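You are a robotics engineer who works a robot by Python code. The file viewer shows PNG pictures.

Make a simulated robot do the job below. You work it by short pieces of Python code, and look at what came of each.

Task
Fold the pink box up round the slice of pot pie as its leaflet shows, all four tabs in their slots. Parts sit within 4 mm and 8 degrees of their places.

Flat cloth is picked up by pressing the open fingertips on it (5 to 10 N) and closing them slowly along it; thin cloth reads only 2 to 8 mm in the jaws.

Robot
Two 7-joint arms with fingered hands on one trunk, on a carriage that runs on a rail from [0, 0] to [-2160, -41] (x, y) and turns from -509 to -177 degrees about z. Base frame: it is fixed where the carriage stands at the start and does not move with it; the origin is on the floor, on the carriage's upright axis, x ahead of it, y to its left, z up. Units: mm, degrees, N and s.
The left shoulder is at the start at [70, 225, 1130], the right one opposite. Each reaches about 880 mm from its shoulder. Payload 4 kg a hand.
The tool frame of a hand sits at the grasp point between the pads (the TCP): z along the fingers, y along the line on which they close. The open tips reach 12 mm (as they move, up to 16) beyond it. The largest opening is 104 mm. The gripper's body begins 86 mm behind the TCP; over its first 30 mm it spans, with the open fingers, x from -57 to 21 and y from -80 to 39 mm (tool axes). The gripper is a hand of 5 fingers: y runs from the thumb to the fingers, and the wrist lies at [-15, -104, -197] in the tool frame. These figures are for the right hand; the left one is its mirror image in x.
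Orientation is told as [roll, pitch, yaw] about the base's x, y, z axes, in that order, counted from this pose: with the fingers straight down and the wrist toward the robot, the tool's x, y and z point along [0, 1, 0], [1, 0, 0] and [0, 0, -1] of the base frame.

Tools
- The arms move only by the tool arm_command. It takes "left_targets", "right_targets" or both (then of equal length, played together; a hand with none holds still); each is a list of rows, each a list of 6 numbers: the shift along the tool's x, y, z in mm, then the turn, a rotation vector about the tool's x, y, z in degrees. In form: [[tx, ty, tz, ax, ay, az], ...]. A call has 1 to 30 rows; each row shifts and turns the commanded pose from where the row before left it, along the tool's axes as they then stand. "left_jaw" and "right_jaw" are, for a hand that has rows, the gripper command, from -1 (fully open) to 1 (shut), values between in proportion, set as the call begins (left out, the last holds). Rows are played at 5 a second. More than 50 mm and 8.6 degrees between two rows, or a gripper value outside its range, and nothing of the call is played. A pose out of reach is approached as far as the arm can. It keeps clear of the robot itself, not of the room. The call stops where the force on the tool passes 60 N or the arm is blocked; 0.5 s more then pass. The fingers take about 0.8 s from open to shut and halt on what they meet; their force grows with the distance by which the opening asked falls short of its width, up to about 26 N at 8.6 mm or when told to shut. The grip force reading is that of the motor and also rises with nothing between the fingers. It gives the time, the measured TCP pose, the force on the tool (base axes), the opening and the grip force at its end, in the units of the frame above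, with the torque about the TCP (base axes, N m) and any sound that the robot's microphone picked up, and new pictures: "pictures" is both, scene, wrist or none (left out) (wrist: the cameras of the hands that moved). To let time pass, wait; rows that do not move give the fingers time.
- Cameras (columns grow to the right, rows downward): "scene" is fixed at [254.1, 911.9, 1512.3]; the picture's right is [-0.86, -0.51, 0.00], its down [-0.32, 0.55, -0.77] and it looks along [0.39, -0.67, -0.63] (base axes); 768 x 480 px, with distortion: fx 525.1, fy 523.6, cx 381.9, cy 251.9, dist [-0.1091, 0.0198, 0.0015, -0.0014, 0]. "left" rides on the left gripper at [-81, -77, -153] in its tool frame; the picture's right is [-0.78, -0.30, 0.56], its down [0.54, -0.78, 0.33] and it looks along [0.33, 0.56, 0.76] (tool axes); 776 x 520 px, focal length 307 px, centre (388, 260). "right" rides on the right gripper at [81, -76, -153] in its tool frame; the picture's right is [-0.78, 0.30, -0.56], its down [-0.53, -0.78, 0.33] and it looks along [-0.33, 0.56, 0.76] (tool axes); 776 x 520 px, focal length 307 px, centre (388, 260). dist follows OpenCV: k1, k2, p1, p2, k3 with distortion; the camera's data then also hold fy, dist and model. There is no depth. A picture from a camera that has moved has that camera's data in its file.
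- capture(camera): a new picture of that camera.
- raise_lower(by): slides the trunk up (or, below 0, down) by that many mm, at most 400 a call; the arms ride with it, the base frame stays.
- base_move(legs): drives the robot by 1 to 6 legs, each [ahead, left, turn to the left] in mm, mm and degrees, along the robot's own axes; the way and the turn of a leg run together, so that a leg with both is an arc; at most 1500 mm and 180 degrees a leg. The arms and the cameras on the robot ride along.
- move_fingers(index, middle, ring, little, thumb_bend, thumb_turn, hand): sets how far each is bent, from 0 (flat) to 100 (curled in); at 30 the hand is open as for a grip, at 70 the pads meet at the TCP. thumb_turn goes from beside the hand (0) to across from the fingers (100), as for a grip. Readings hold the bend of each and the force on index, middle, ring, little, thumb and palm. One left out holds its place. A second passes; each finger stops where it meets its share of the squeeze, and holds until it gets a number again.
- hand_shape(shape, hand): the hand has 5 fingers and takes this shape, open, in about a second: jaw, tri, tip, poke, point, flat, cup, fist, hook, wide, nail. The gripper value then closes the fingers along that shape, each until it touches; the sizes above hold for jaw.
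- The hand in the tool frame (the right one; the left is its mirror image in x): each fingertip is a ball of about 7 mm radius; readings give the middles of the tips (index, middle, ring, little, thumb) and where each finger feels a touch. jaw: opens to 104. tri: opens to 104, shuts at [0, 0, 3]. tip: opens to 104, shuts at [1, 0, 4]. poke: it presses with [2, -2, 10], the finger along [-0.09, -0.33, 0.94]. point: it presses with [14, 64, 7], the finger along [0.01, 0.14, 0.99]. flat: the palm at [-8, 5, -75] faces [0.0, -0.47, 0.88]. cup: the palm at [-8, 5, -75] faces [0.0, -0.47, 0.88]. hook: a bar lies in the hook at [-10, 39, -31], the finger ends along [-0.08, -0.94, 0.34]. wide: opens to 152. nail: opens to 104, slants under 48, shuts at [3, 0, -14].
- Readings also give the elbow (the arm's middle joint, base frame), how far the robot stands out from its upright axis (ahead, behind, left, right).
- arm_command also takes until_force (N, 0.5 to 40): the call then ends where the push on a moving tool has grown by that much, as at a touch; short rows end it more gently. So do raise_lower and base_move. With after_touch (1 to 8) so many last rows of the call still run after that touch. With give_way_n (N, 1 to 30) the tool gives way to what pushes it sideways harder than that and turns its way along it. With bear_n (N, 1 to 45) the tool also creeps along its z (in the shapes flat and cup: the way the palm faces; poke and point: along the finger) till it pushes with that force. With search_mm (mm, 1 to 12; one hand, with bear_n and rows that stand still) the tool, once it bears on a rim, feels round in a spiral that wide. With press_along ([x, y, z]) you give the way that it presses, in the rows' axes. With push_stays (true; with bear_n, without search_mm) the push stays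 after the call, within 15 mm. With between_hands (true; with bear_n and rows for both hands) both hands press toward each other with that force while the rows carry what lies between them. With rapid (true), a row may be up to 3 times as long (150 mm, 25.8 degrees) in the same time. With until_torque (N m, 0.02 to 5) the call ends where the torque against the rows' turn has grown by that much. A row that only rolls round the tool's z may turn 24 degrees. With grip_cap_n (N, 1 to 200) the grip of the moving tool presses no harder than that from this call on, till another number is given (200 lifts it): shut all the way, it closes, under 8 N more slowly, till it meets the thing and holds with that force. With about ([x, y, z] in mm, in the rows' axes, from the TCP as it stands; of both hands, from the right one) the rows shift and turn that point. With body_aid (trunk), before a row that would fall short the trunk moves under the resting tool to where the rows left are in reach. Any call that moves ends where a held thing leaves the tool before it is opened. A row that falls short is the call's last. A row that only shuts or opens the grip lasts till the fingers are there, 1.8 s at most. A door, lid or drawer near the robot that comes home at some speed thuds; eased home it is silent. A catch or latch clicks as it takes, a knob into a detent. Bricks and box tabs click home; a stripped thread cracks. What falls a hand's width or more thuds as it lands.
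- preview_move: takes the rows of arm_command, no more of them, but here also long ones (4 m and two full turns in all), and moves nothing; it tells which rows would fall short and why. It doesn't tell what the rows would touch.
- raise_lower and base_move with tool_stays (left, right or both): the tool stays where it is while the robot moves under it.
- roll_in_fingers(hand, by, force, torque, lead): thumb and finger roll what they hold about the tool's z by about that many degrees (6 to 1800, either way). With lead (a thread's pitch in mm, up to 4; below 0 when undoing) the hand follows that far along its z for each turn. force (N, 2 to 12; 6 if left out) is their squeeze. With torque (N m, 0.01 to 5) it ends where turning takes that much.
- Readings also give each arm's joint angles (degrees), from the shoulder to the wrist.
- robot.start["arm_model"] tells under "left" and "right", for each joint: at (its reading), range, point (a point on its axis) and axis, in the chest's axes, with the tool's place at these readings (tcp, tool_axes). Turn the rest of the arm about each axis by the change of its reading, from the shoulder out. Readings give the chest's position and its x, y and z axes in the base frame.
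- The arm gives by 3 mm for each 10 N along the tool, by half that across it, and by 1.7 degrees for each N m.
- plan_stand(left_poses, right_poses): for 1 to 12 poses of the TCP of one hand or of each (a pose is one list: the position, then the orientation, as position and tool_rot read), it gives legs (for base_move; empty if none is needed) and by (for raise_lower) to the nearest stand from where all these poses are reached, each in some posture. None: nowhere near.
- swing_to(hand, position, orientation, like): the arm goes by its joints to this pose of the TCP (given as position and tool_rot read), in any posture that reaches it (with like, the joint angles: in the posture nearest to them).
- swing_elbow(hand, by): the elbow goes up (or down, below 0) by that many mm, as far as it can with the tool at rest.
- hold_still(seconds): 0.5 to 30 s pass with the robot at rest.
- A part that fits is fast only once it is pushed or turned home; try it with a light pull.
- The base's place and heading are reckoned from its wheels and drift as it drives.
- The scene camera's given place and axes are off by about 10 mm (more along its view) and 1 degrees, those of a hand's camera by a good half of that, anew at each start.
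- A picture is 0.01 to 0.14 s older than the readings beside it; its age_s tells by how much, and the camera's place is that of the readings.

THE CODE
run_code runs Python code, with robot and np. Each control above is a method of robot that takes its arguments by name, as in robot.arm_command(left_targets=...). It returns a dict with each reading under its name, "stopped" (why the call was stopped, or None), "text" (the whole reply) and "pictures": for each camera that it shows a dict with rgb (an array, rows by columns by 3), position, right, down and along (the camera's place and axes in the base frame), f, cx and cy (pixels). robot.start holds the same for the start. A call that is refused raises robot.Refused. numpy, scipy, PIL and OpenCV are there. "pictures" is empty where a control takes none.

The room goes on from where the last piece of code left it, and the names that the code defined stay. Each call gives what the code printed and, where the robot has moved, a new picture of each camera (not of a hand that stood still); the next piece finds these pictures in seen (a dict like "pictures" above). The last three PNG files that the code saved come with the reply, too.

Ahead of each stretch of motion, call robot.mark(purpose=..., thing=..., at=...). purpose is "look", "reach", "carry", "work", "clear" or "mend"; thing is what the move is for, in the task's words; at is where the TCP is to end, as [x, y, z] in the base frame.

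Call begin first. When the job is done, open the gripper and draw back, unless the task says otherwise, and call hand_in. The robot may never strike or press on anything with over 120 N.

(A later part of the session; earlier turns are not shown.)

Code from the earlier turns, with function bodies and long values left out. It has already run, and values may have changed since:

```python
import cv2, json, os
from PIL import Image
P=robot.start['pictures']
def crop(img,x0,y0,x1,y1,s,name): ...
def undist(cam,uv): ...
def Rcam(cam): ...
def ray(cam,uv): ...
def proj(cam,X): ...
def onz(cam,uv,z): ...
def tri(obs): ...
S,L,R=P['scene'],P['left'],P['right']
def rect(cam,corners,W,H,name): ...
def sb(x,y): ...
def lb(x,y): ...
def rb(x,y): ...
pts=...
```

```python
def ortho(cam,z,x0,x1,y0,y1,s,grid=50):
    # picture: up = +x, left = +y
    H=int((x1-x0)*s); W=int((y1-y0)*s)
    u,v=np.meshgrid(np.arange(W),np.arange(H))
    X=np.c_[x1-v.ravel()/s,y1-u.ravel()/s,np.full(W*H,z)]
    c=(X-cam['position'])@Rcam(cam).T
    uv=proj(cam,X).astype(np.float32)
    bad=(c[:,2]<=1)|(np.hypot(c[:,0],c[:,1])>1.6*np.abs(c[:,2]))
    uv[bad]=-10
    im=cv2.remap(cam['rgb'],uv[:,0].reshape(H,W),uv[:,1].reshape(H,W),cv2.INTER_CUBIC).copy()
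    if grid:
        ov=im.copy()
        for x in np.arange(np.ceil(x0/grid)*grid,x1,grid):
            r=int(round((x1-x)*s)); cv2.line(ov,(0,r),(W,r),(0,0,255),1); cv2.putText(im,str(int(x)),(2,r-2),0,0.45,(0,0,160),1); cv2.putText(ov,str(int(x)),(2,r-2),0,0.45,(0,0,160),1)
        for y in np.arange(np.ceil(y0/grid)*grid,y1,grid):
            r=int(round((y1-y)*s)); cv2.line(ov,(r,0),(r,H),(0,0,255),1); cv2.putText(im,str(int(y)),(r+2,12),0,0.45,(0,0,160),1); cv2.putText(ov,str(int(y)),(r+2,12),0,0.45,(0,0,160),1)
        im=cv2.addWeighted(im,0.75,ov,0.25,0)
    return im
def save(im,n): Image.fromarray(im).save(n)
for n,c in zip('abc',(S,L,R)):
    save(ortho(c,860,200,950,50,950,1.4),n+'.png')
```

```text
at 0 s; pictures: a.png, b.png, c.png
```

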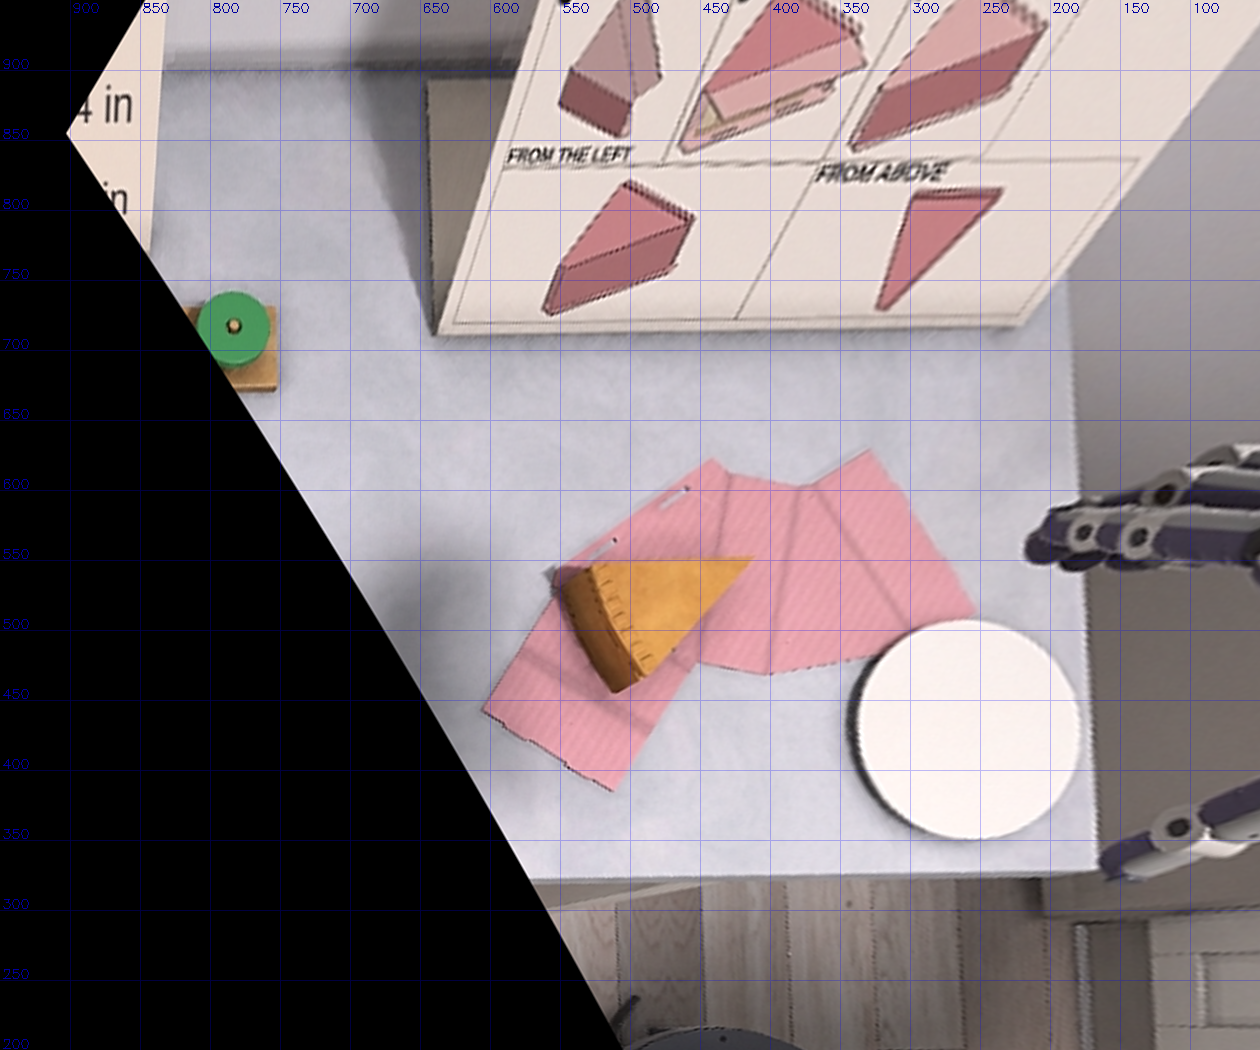

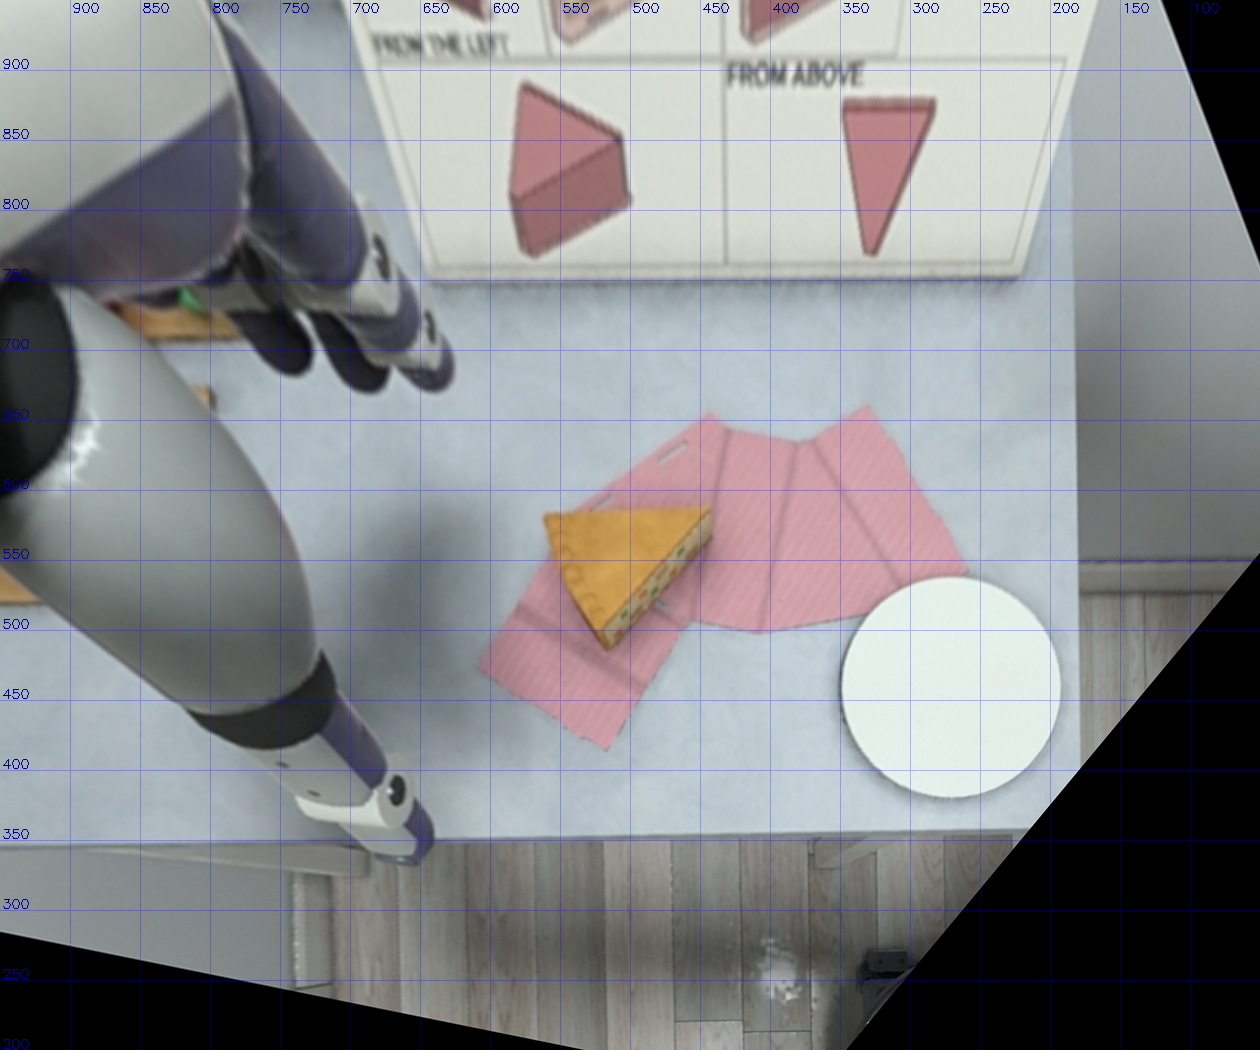

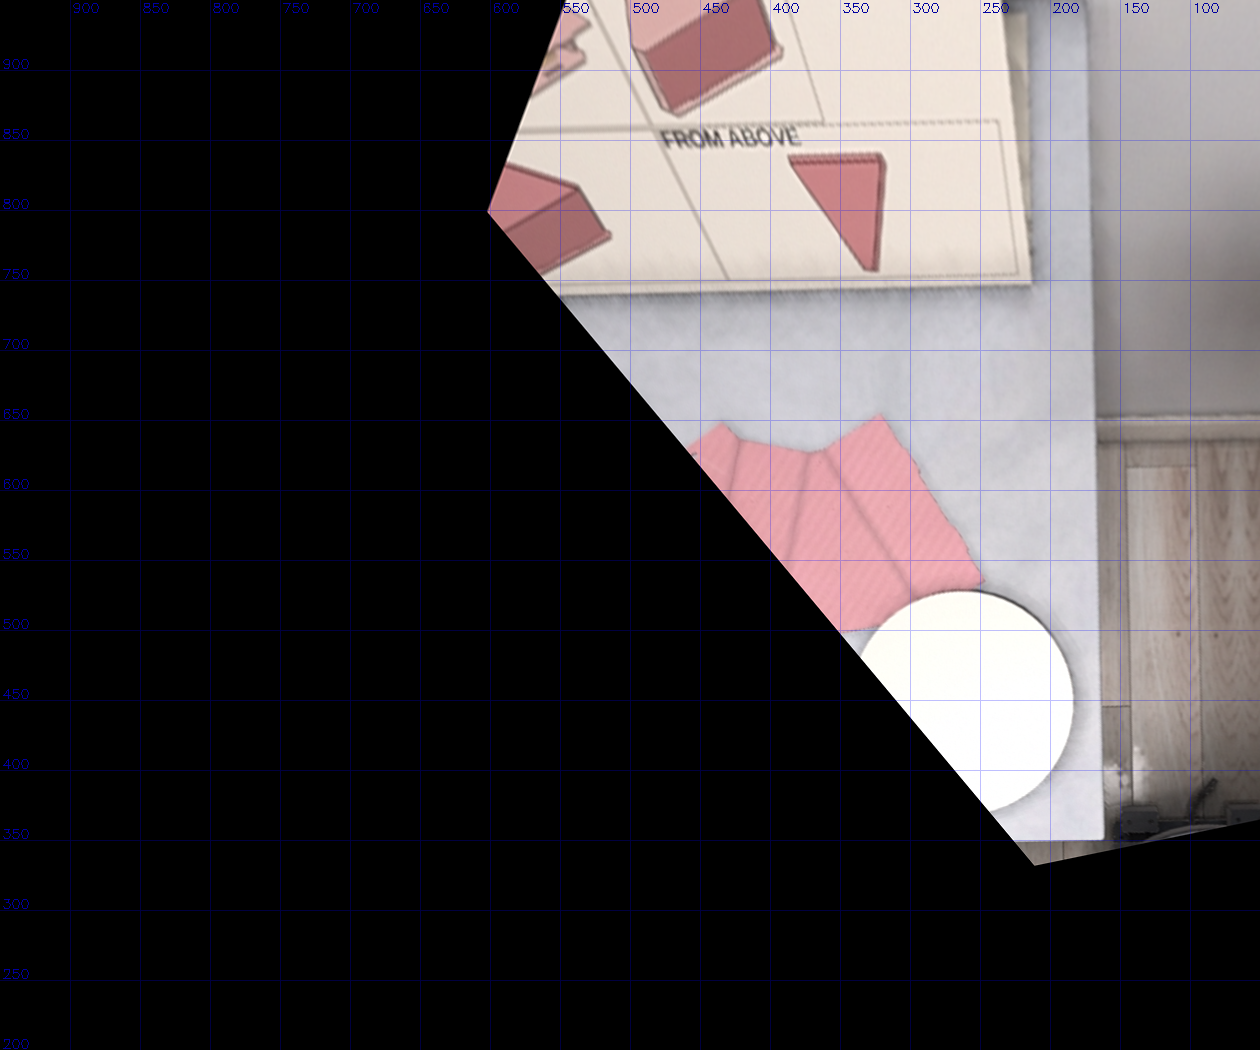

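```python
from scipy.spatial.transform import Rotation as Rot
R0=np.array([[0,1,0],[1,0,0],[0,0,-1]],float).T
def Rtool(rpy): return Rot.from_euler('xyz',rpy,degrees=True).as_matrix()@R0
def rpy_of(Rm): return Rot.from_matrix(Rm@R0.T).as_euler('xyz',degrees=True)
def pose(r,h): return np.array(r[h+'_position'],float),Rtool(r[h+'_tool_rot'])
def tips(r,h):
    p,Rm=pose(r,h); return p+np.array(r[h+'_fingertips'])@Rm.T
def zoom(cam,x0,y0,x1,y1,s,name=None,balls=(),lines=(),pts=(),grid=10):
    im=np.array(Image.fromarray(cam['rgb'][y0:y1,x0:x1]).resize((int((x1-x0)*s),int((y1-y0)*s)),Image.BICUBIC))
    T=lambda uv:((np.asarray(uv)-[x0,y0]+0.5)*s-0.5)
    for X,rad in balls:
        uv=T(proj(cam,X)[0]); d=(np.asarray(X)-cam['position'])
        d/=np.linalg.norm(d); a=np.cross(d,[0,0,1.]); a/=np.linalg.norm(a); b=np.cross(d,a)
        th=np.linspace(0,2*np.pi,40); C=np.asarray(X)+rad*(np.outer(np.cos(th),a)+np.outer(np.sin(th),b))
        cv2.polylines(im,[np.int32(T(proj(cam,C))*8)],True,(0,255,0),1,cv2.LINE_AA,3)
    for Ls in lines:
        cv2.polylines(im,[np.int32(T(proj(cam,Ls))*8)],False,(0,120,255),1,cv2.LINE_AA,3)
    for X in pts:
        uv=T(proj(cam,X)[0]); cv2.drawMarker(im,(int(round(uv[0])),int(round(uv[1]))),(255,0,0),cv2.MARKER_CROSS,10,1)
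    if grid:
        for x in range(-(-x0//grid)*grid,x1,grid):
            c=int(T([x,0])[0]); cv2.line(im,(c,0),(c,6),(0,0,0),1)
            if x%(2*grid)==0: cv2.putText(im,str(x),(c-12,18),0,0.4,(0,0,0),1)
        for y in range(-(-y0//grid)*grid,y1,grid):
            c=int(T([0,y])[1]); cv2.line(im,(0,c),(6,c),(0,0,0),1)
            if y%(2*grid)==0: cv2.putText(im,str(y),(8,c+4),0,0.4,(0,0,0),1)
    if name: save(im,name)
    return im
st=robot.start
bl=[(X,7) for X in tips(st,'left')]; br=[(X,7) for X in tips(st,'right')]
a=zoom(S,410,180,580,300,7,balls=bl); b=zoom(S,410,10,580,110,7,balls=br); save(np.vstack([a,b]),'a.png')
zoom(L,290,210,460,440,6,'b.png',balls=bl)
zoom(R,330,220,500,460,6,'c.png',balls=br)
```

```text
at 0 s; pictures: a.png, b.png, c.png
```

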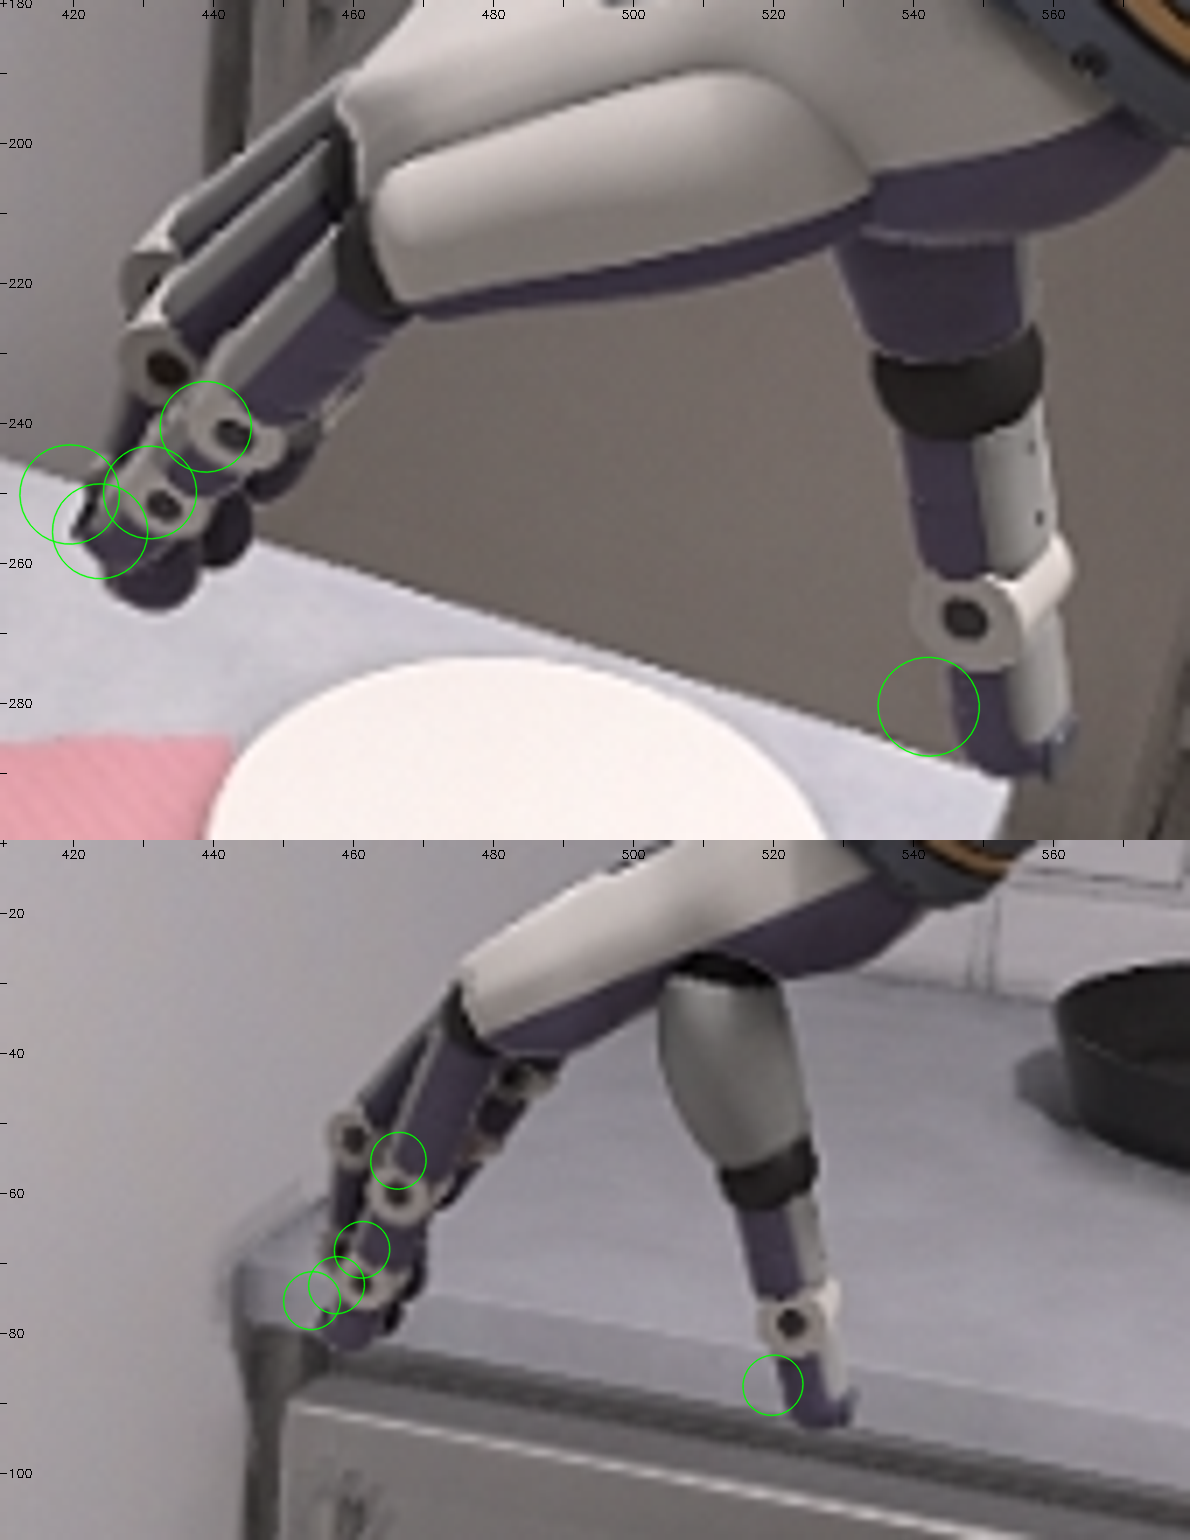

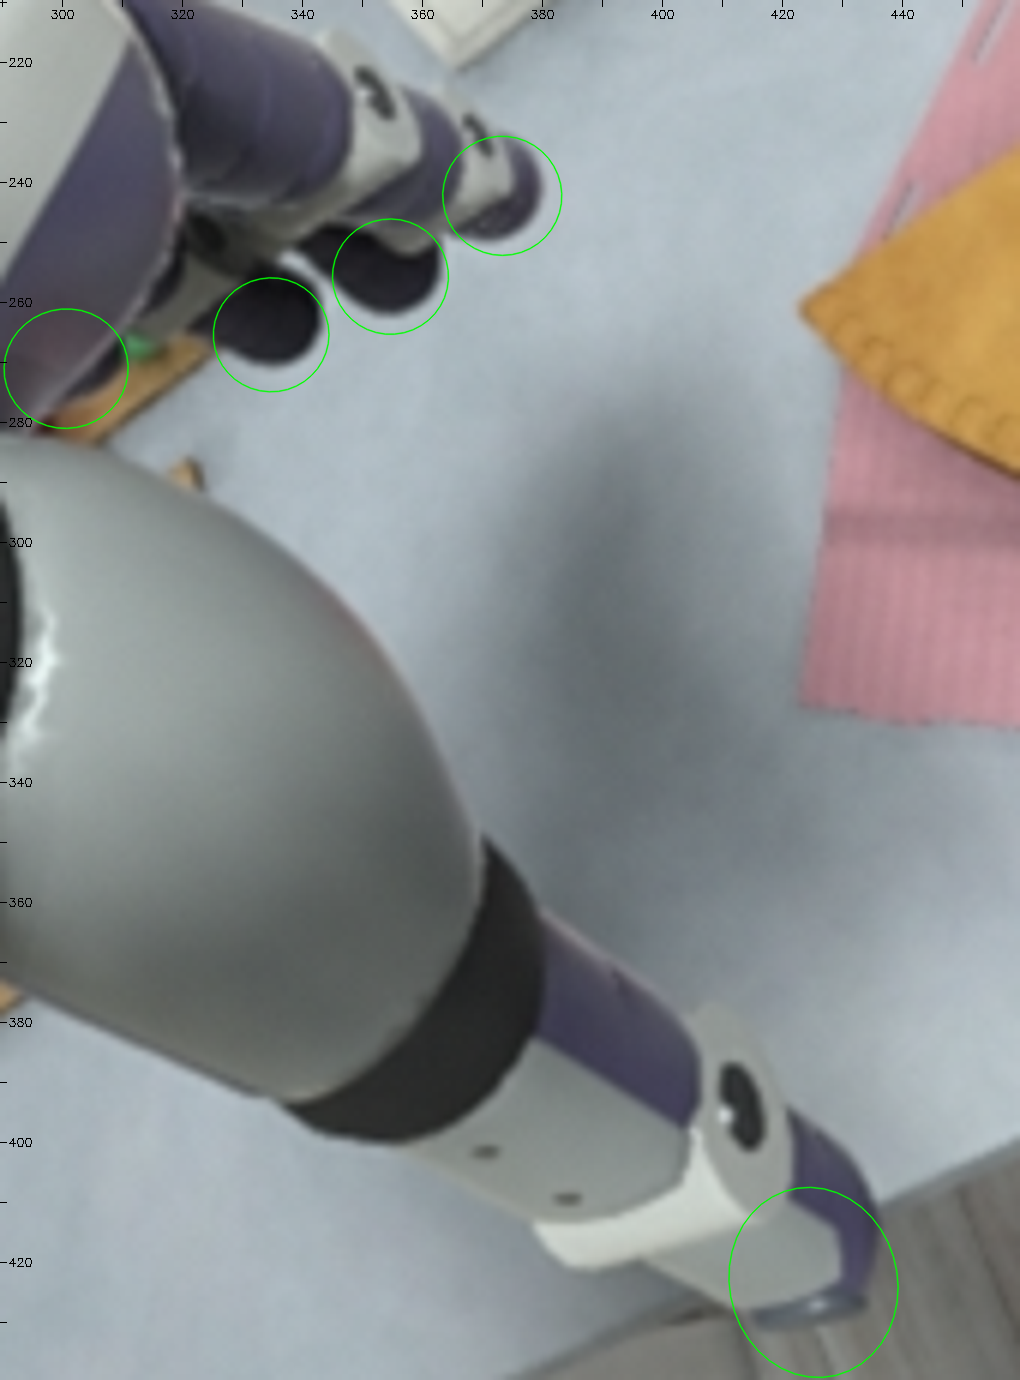

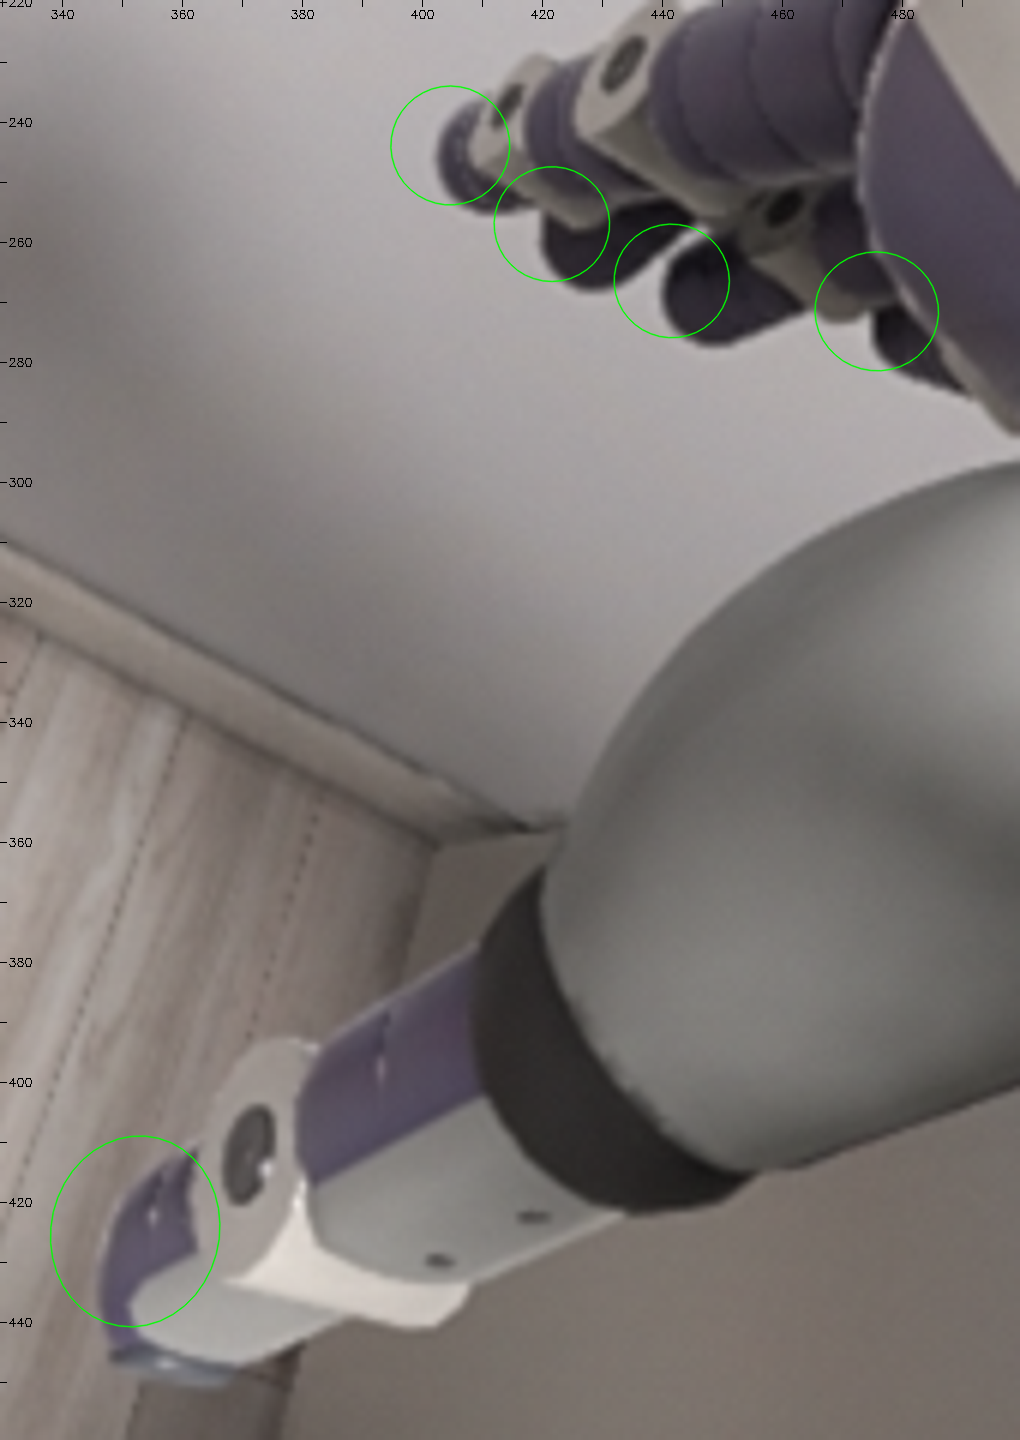

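```python
def patches(items,name,r=14,s=9,cols=5):
    ims=[]
    for lab,cam,uv in items:
        x,y=int(round(uv[0])),int(round(uv[1]))
        pad=cv2.copyMakeBorder(cam['rgb'],40,40,40,40,cv2.BORDER_CONSTANT)
        im=np.array(Image.fromarray(pad[y+40-r:y+40+r+1,x+40-r:x+40+r+1]).resize(((2*r+1)*s,)*2,Image.BICUBIC))
        c=((np.array(uv)-[x-r,y-r]+0.5)*s-0.5)
        cv2.drawMarker(im,(int(round(c[0])),int(round(c[1]))),(0,0,255),cv2.MARKER_CROSS,2*s+1,1)
        cv2.putText(im,lab,(2,12),0,0.42,(0,0,200),1); cv2.putText(im,'%.1f,%.1f'%tuple(uv),(2,im.shape[0]-5),0,0.42,(0,0,200),1)
        im[0]=0; im[:,0]=0
        ims.append(im)
    while len(ims)%cols: ims.append(np.zeros_like(ims[0]))
    save(np.vstack([np.hstack(ims[i:i+cols]) for i in range(0,len(ims),cols)]),name)
extra={
'leaf BR':[(S,[357.5,242]),(L,[545.5,80.5]),(R,[252.5,203])],
'leaf BL':[(S,[211.5,390]),(L,[366.5,221])],
'leaf TL':[(S,[86,224.5]),(L,[255.8,102])],
'leaf TR':[(S,[280.5,107.3]),(R,[361.5,19.5])],
'table corner':[(S,[554,291]),(R,[81,508.5])],
'tri tip':[(S,[323.5,267.5]),(L,[487.5,119]),(R,[187,155])],
'fromabove corner':[(S,[333,204]),(L,[516.8,34.5]),(R,[275,152])],
}
it=[(k+' '+('S' if c is S else 'L' if c is L else 'R'),c,uv) for k,o in extra.items() for c,uv in o]
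patches(it,'a.png',cols=6)
it=[(k+' '+('S' if c is S else 'L' if c is L else 'R'),c,uv) for k,o in pts.items() for c,uv in o]
patches(it[:15],'b.png',cols=6)
patches(it[15:],'c.png',cols=6)
```

```text
at 0 s; pictures: a.png, b.png, c.png
```

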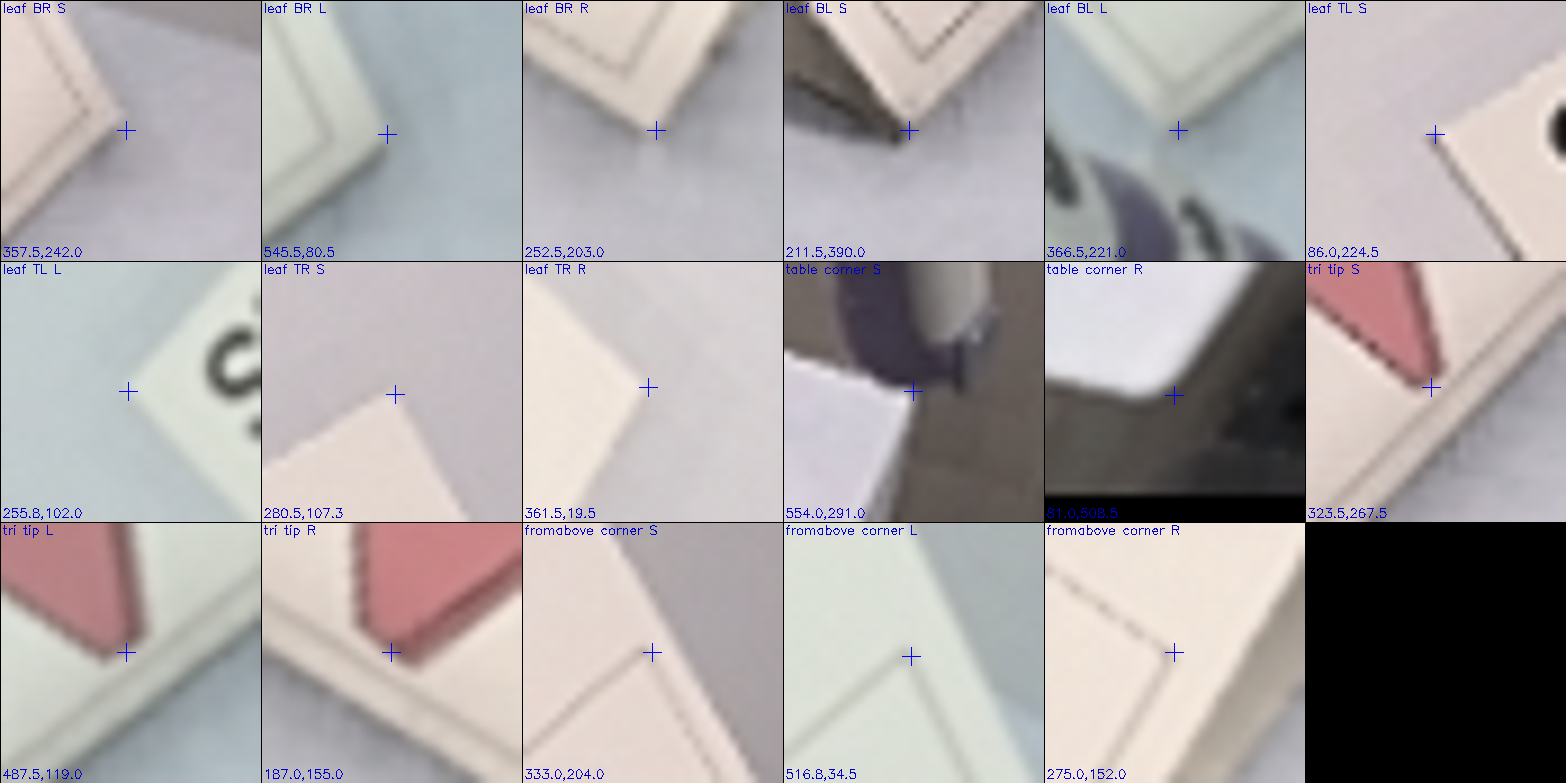

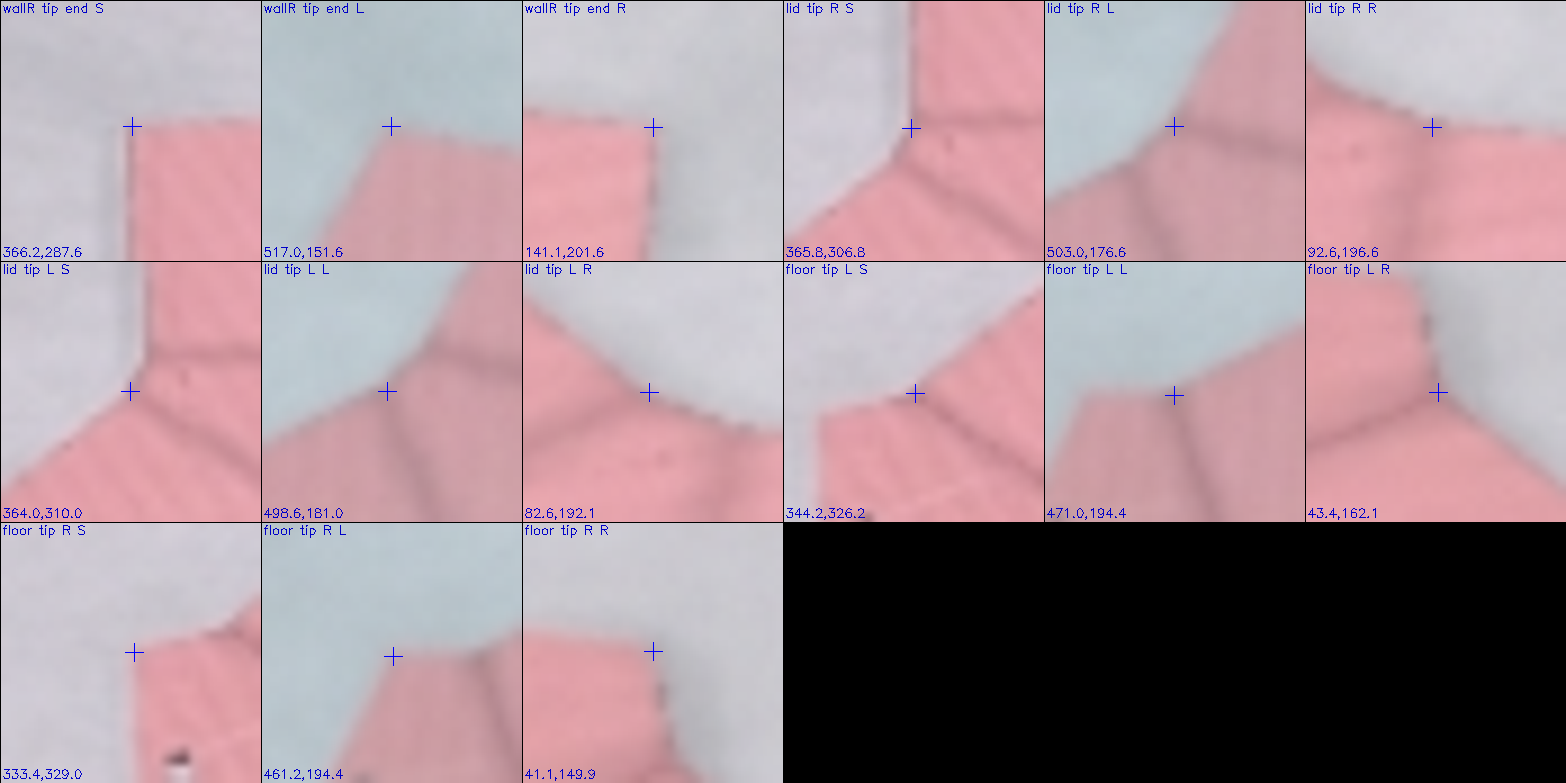

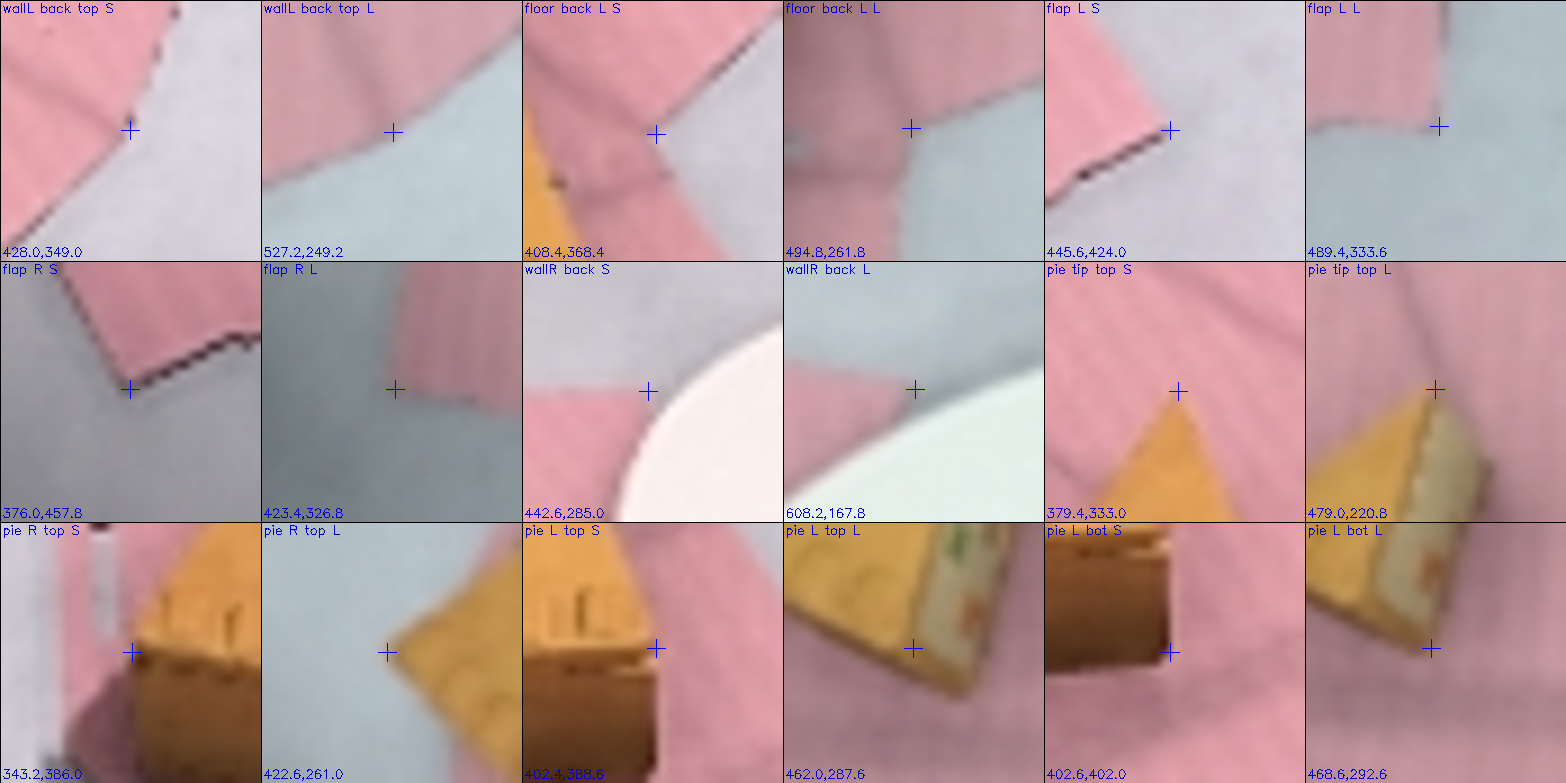

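```python
from scipy.optimize import least_squares
S['name']='scene'; L['name']='left'; R['name']='right'
CAL={k:np.zeros(6) for k in ('scene','left','right')}
def fix(cam,cal=None):
    c=dict(cam); e=(cal or CAL)[cam['name']]
    Rc=Rcam(cam); U,_,Vt=np.linalg.svd(Rc); Rc=U@Vt
    c['position']=np.array(cam['position'])+e[:3]@Rc
    Rn=Rot.from_rotvec(np.radians(e[3:])).as_matrix()@Rc
    c['right'],c['down'],c['along']=Rn
    return c
OBS=[]  # (cam, uv, name or xyz, sigma)
for k,o in pts.items():
    for c,uv in o: OBS.append((c,uv,k,0.6))
OBS.append((R,[132.7,304],'wallR back',0.7))
ex2={'leaf BR':[(S,[357.3,241]),(L,[545.5,81.5]),(R,[252.5,203.3])],
'leaf BL':[(S,[211.5,390]),(L,[366.0,221])],
'leaf TL':[(S,[85.8,224.5]),(L,[255.8,102])],
'leaf TR':[(S,[280.2,107.0]),(R,[361.7,19.3])],
'table corner':[(S,[554.3,291]),(R,[79,509.5])],
'tri tip':[(S,[323.3,267.2]),(L,[487.5,119]),(R,[187,155])],
'fromabove corner':[(S,[332.8,203.5]),(L,[516.5,34]),(R,[274.8,152.3])]}
for k,o in ex2.items():
    for c,uv in o: OBS.append((c,uv,k,0.6))
tl,tr=tips(st,'left'),tips(st,'right')
OBS+= [(S,[447.5,245],tl[0],1.5),(S,[439.5,254.5],tl[1],1.2),(S,[431.5,260],tl[2],1.2),(S,[552,283.5],tl[4],1.5),(S,[459,78.5],tr[0],1.2),(S,[526,89.5],tr[4],1.2),
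(L,[371,240.5],tl[0],1.2),(L,[354,253],tl[1],1.2),(L,[334.3,261.7],tl[2],1.2),(L,[423.5,416.5],tl[4],2),
(R,[411.3,246],tr[0],1.2),(R,[428.5,259.5],tr[1],1.2),(R,[449,268.5],tr[2],1.2),(R,[484,275],tr[3],1.5),(R,[359.5,435],tr[4],2)]
FLAT=[k for k in pts if not k.startswith('pie')]
def bundle(OBS,FLAT,zsig=1.0,zknown=None,verbose=True):
    names=sorted({o[2] for o in OBS if isinstance(o[2],str)})
    X0=[]
    for n in names:
        oo=[(fix(o[0]),o[1]) for o in OBS if isinstance(o[2],str) and o[2]==n]
        X0.append(tri(oo)[0] if len(oo)>1 else onz(oo[0][0],oo[0][1],865)[0])
    ks=['scene','left','right']
    x0=np.r_[np.concatenate([CAL[k] for k in ks]),865,np.ravel(X0)]
    cams={id(o[0]):o[0] for o in OBS}
    def res(x):
        cal={k:x[6*i:6*i+6] for i,k in enumerate(ks)}; zb=x[18]; X=dict(zip(names,x[19:].reshape(-1,3)))
        fc={i:fix(c,cal) for i,c in cams.items()}
        r=[(proj(fc[id(c)],X[n] if isinstance(n,str) else n)[0]-uv)/s for c,uv,n,s in OBS]
        r+=[cal['scene']/[8,8,14,.8,.8,.8],cal['left']/[4,4,6,.5,.5,.5],cal['right']/[4,4,6,.5,.5,.5]]
        r.append([(X[n][2]-zb)/zsig for n in FLAT if n in X])
        if zknown is not None: r.append([(zb-zknown)/0.5])
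        return np.concatenate(r)
    so=least_squares(res,x0,loss='soft_l1',f_scale=2)
    x=so.x; cal={k:x[6*i:6*i+6] for i,k in enumerate(ks)}; X=dict(zip(names,x[19:].reshape(-1,3)))
    C=np.linalg.inv(so.jac.T@so.jac); sd=np.sqrt(np.diag(C))
    if verbose:
        for i,k in enumerate(ks): print(k,cal[k].round(2),sd[6*i:6*i+6].round(2))
        print('zb',x[18].round(1),sd[18].round(1))
        for i,n in enumerate(names): print(n,X[n].round(1),sd[19+3*i:22+3*i].round(1))
        rr=so.fun[:2*len(OBS)].reshape(-1,2)
        for o,r in zip(OBS,rr):
            if np.abs(r).max()>2: print('  big',o[0]['name'],o[2],(r*o[3]).round(1))
        print('rms',np.sqrt((rr**2).mean()).round(2))
    return cal,X,x[18]
CAL,X,zb=bundle(OBS,FLAT,zsig=2)
```

```text
scene [ 3.69  2.57  9.93 -0.91  1.2  -1.22] [2.43 2.37 3.89 0.23 0.23 0.24]
left [-1.82  1.   -7.47  0.17 -0.84  0.09] [1.32 1.21 1.65 0.27 0.3  0.18]
right [-2.42 -2.35  4.8   0.11  0.55 -0.04] [1.19 1.28 1.3  0.32 0.29 0.19]
zb 863.1 2.6
flap L [405.8 510.3 862.8] [1.7 1.6 2.6]
flap R [463.9 602.3 862.5] [1.8 2.1 2.6]
floor back L [498.1 449.7 864. ] [1.8 1.6 2.8]
floor tip L [633.9 423.1 863.7] [2.3 1.6 2.9]
floor tip R [646.7 436.2 862.4] [2.4 1.7 2.9]
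fromabove corner [785.  226.4 948.7] [2.8 1.5 2.8]
leaf BL [735.4 632.3 864.4] [3.2 2.6 3.5]
leaf BR [740.6 216.8 866.8] [2.9 1.7 3.4]
leaf TL [ 882.8  636.2 1124.5] [3.8 2.1 2.7]
leaf TR [ 889.1  219.1 1125.1] [3.1 1.4 2.2]
lid tip L [625.1 374.  863. ] [2.2 1.5 2.8]
lid tip R [627.1 364.3 862.1] [2.2 1.5 2.8]
pie L bot [475.5 508.5 865. ] [1.8 1.7 2.8]
pie L top [475.6 508.  895.7] [1.7 1.6 2.6]
pie R top [551.  545.6 896.9] [1.9 1.8 2.7]
pie tip top [556.4 435.  898.8] [2.  1.5 2.8]
table corner [351.6 166.6 860.5] [1.9 1.6 3.1]
tri tip [745.  325.1 875.6] [2.8 1.6 3.1]
wallL back top [489.1 400.7 864.3] [1.8 1.5 2.9]
wallR back [535.1 250.3 862.3] [1.8 1.5 2.7]
wallR tip end [652.  323.6 864.1] [2.3 1.5 2.8]
  big left [ 309.10323069  504.4        1164.19790103] [-1.6 -4.4]
rms 0.39
at 0 s; pictures: none, as the robot has not moved
```

```python
Sf,Lf,Rf=fix(S),fix(L),fix(R)
for n,c in zip('ab',(Sf,Lf)):
    save(ortho(c,863,340,700,160,640,3,grid=20),n+'.png')
# plate rim fit
def plate_edge(cam,seed):
    g=cv2.GaussianBlur(cam['rgb'].astype(np.float32),(0,0),0.6)
    m=(g.min(2)>215).astype(np.uint8)
    n,lab=cv2.connectedComponents(m); m=(lab==lab[seed[1],seed[0]]).astype(np.uint8)
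    c=max(cv2.findContours(m,cv2.RETR_EXTERNAL,cv2.CHAIN_APPROX_NONE)[0],key=len)[:,0].astype(float)
    return c[c[:,0]>2]
E=[(Sf,plate_edge(S,(485,305))),(Lf,plate_edge(L,(650,215))),(Rf,plate_edge(R,(70,380)))]
def f(x): return np.concatenate([np.linalg.norm(onz(c,e,x[2])[:,:2]-x[:2],axis=1)-x[3] for c,e in E])
so=least_squares(f,[450,270,875,78],loss='soft_l1'); print(so.x.round(1),np.abs(so.fun).mean())
```

```text
[448.8 265.2 870.2  76.4] 0.4428384842662171
at 0 s; pictures: a.png, b.png
```

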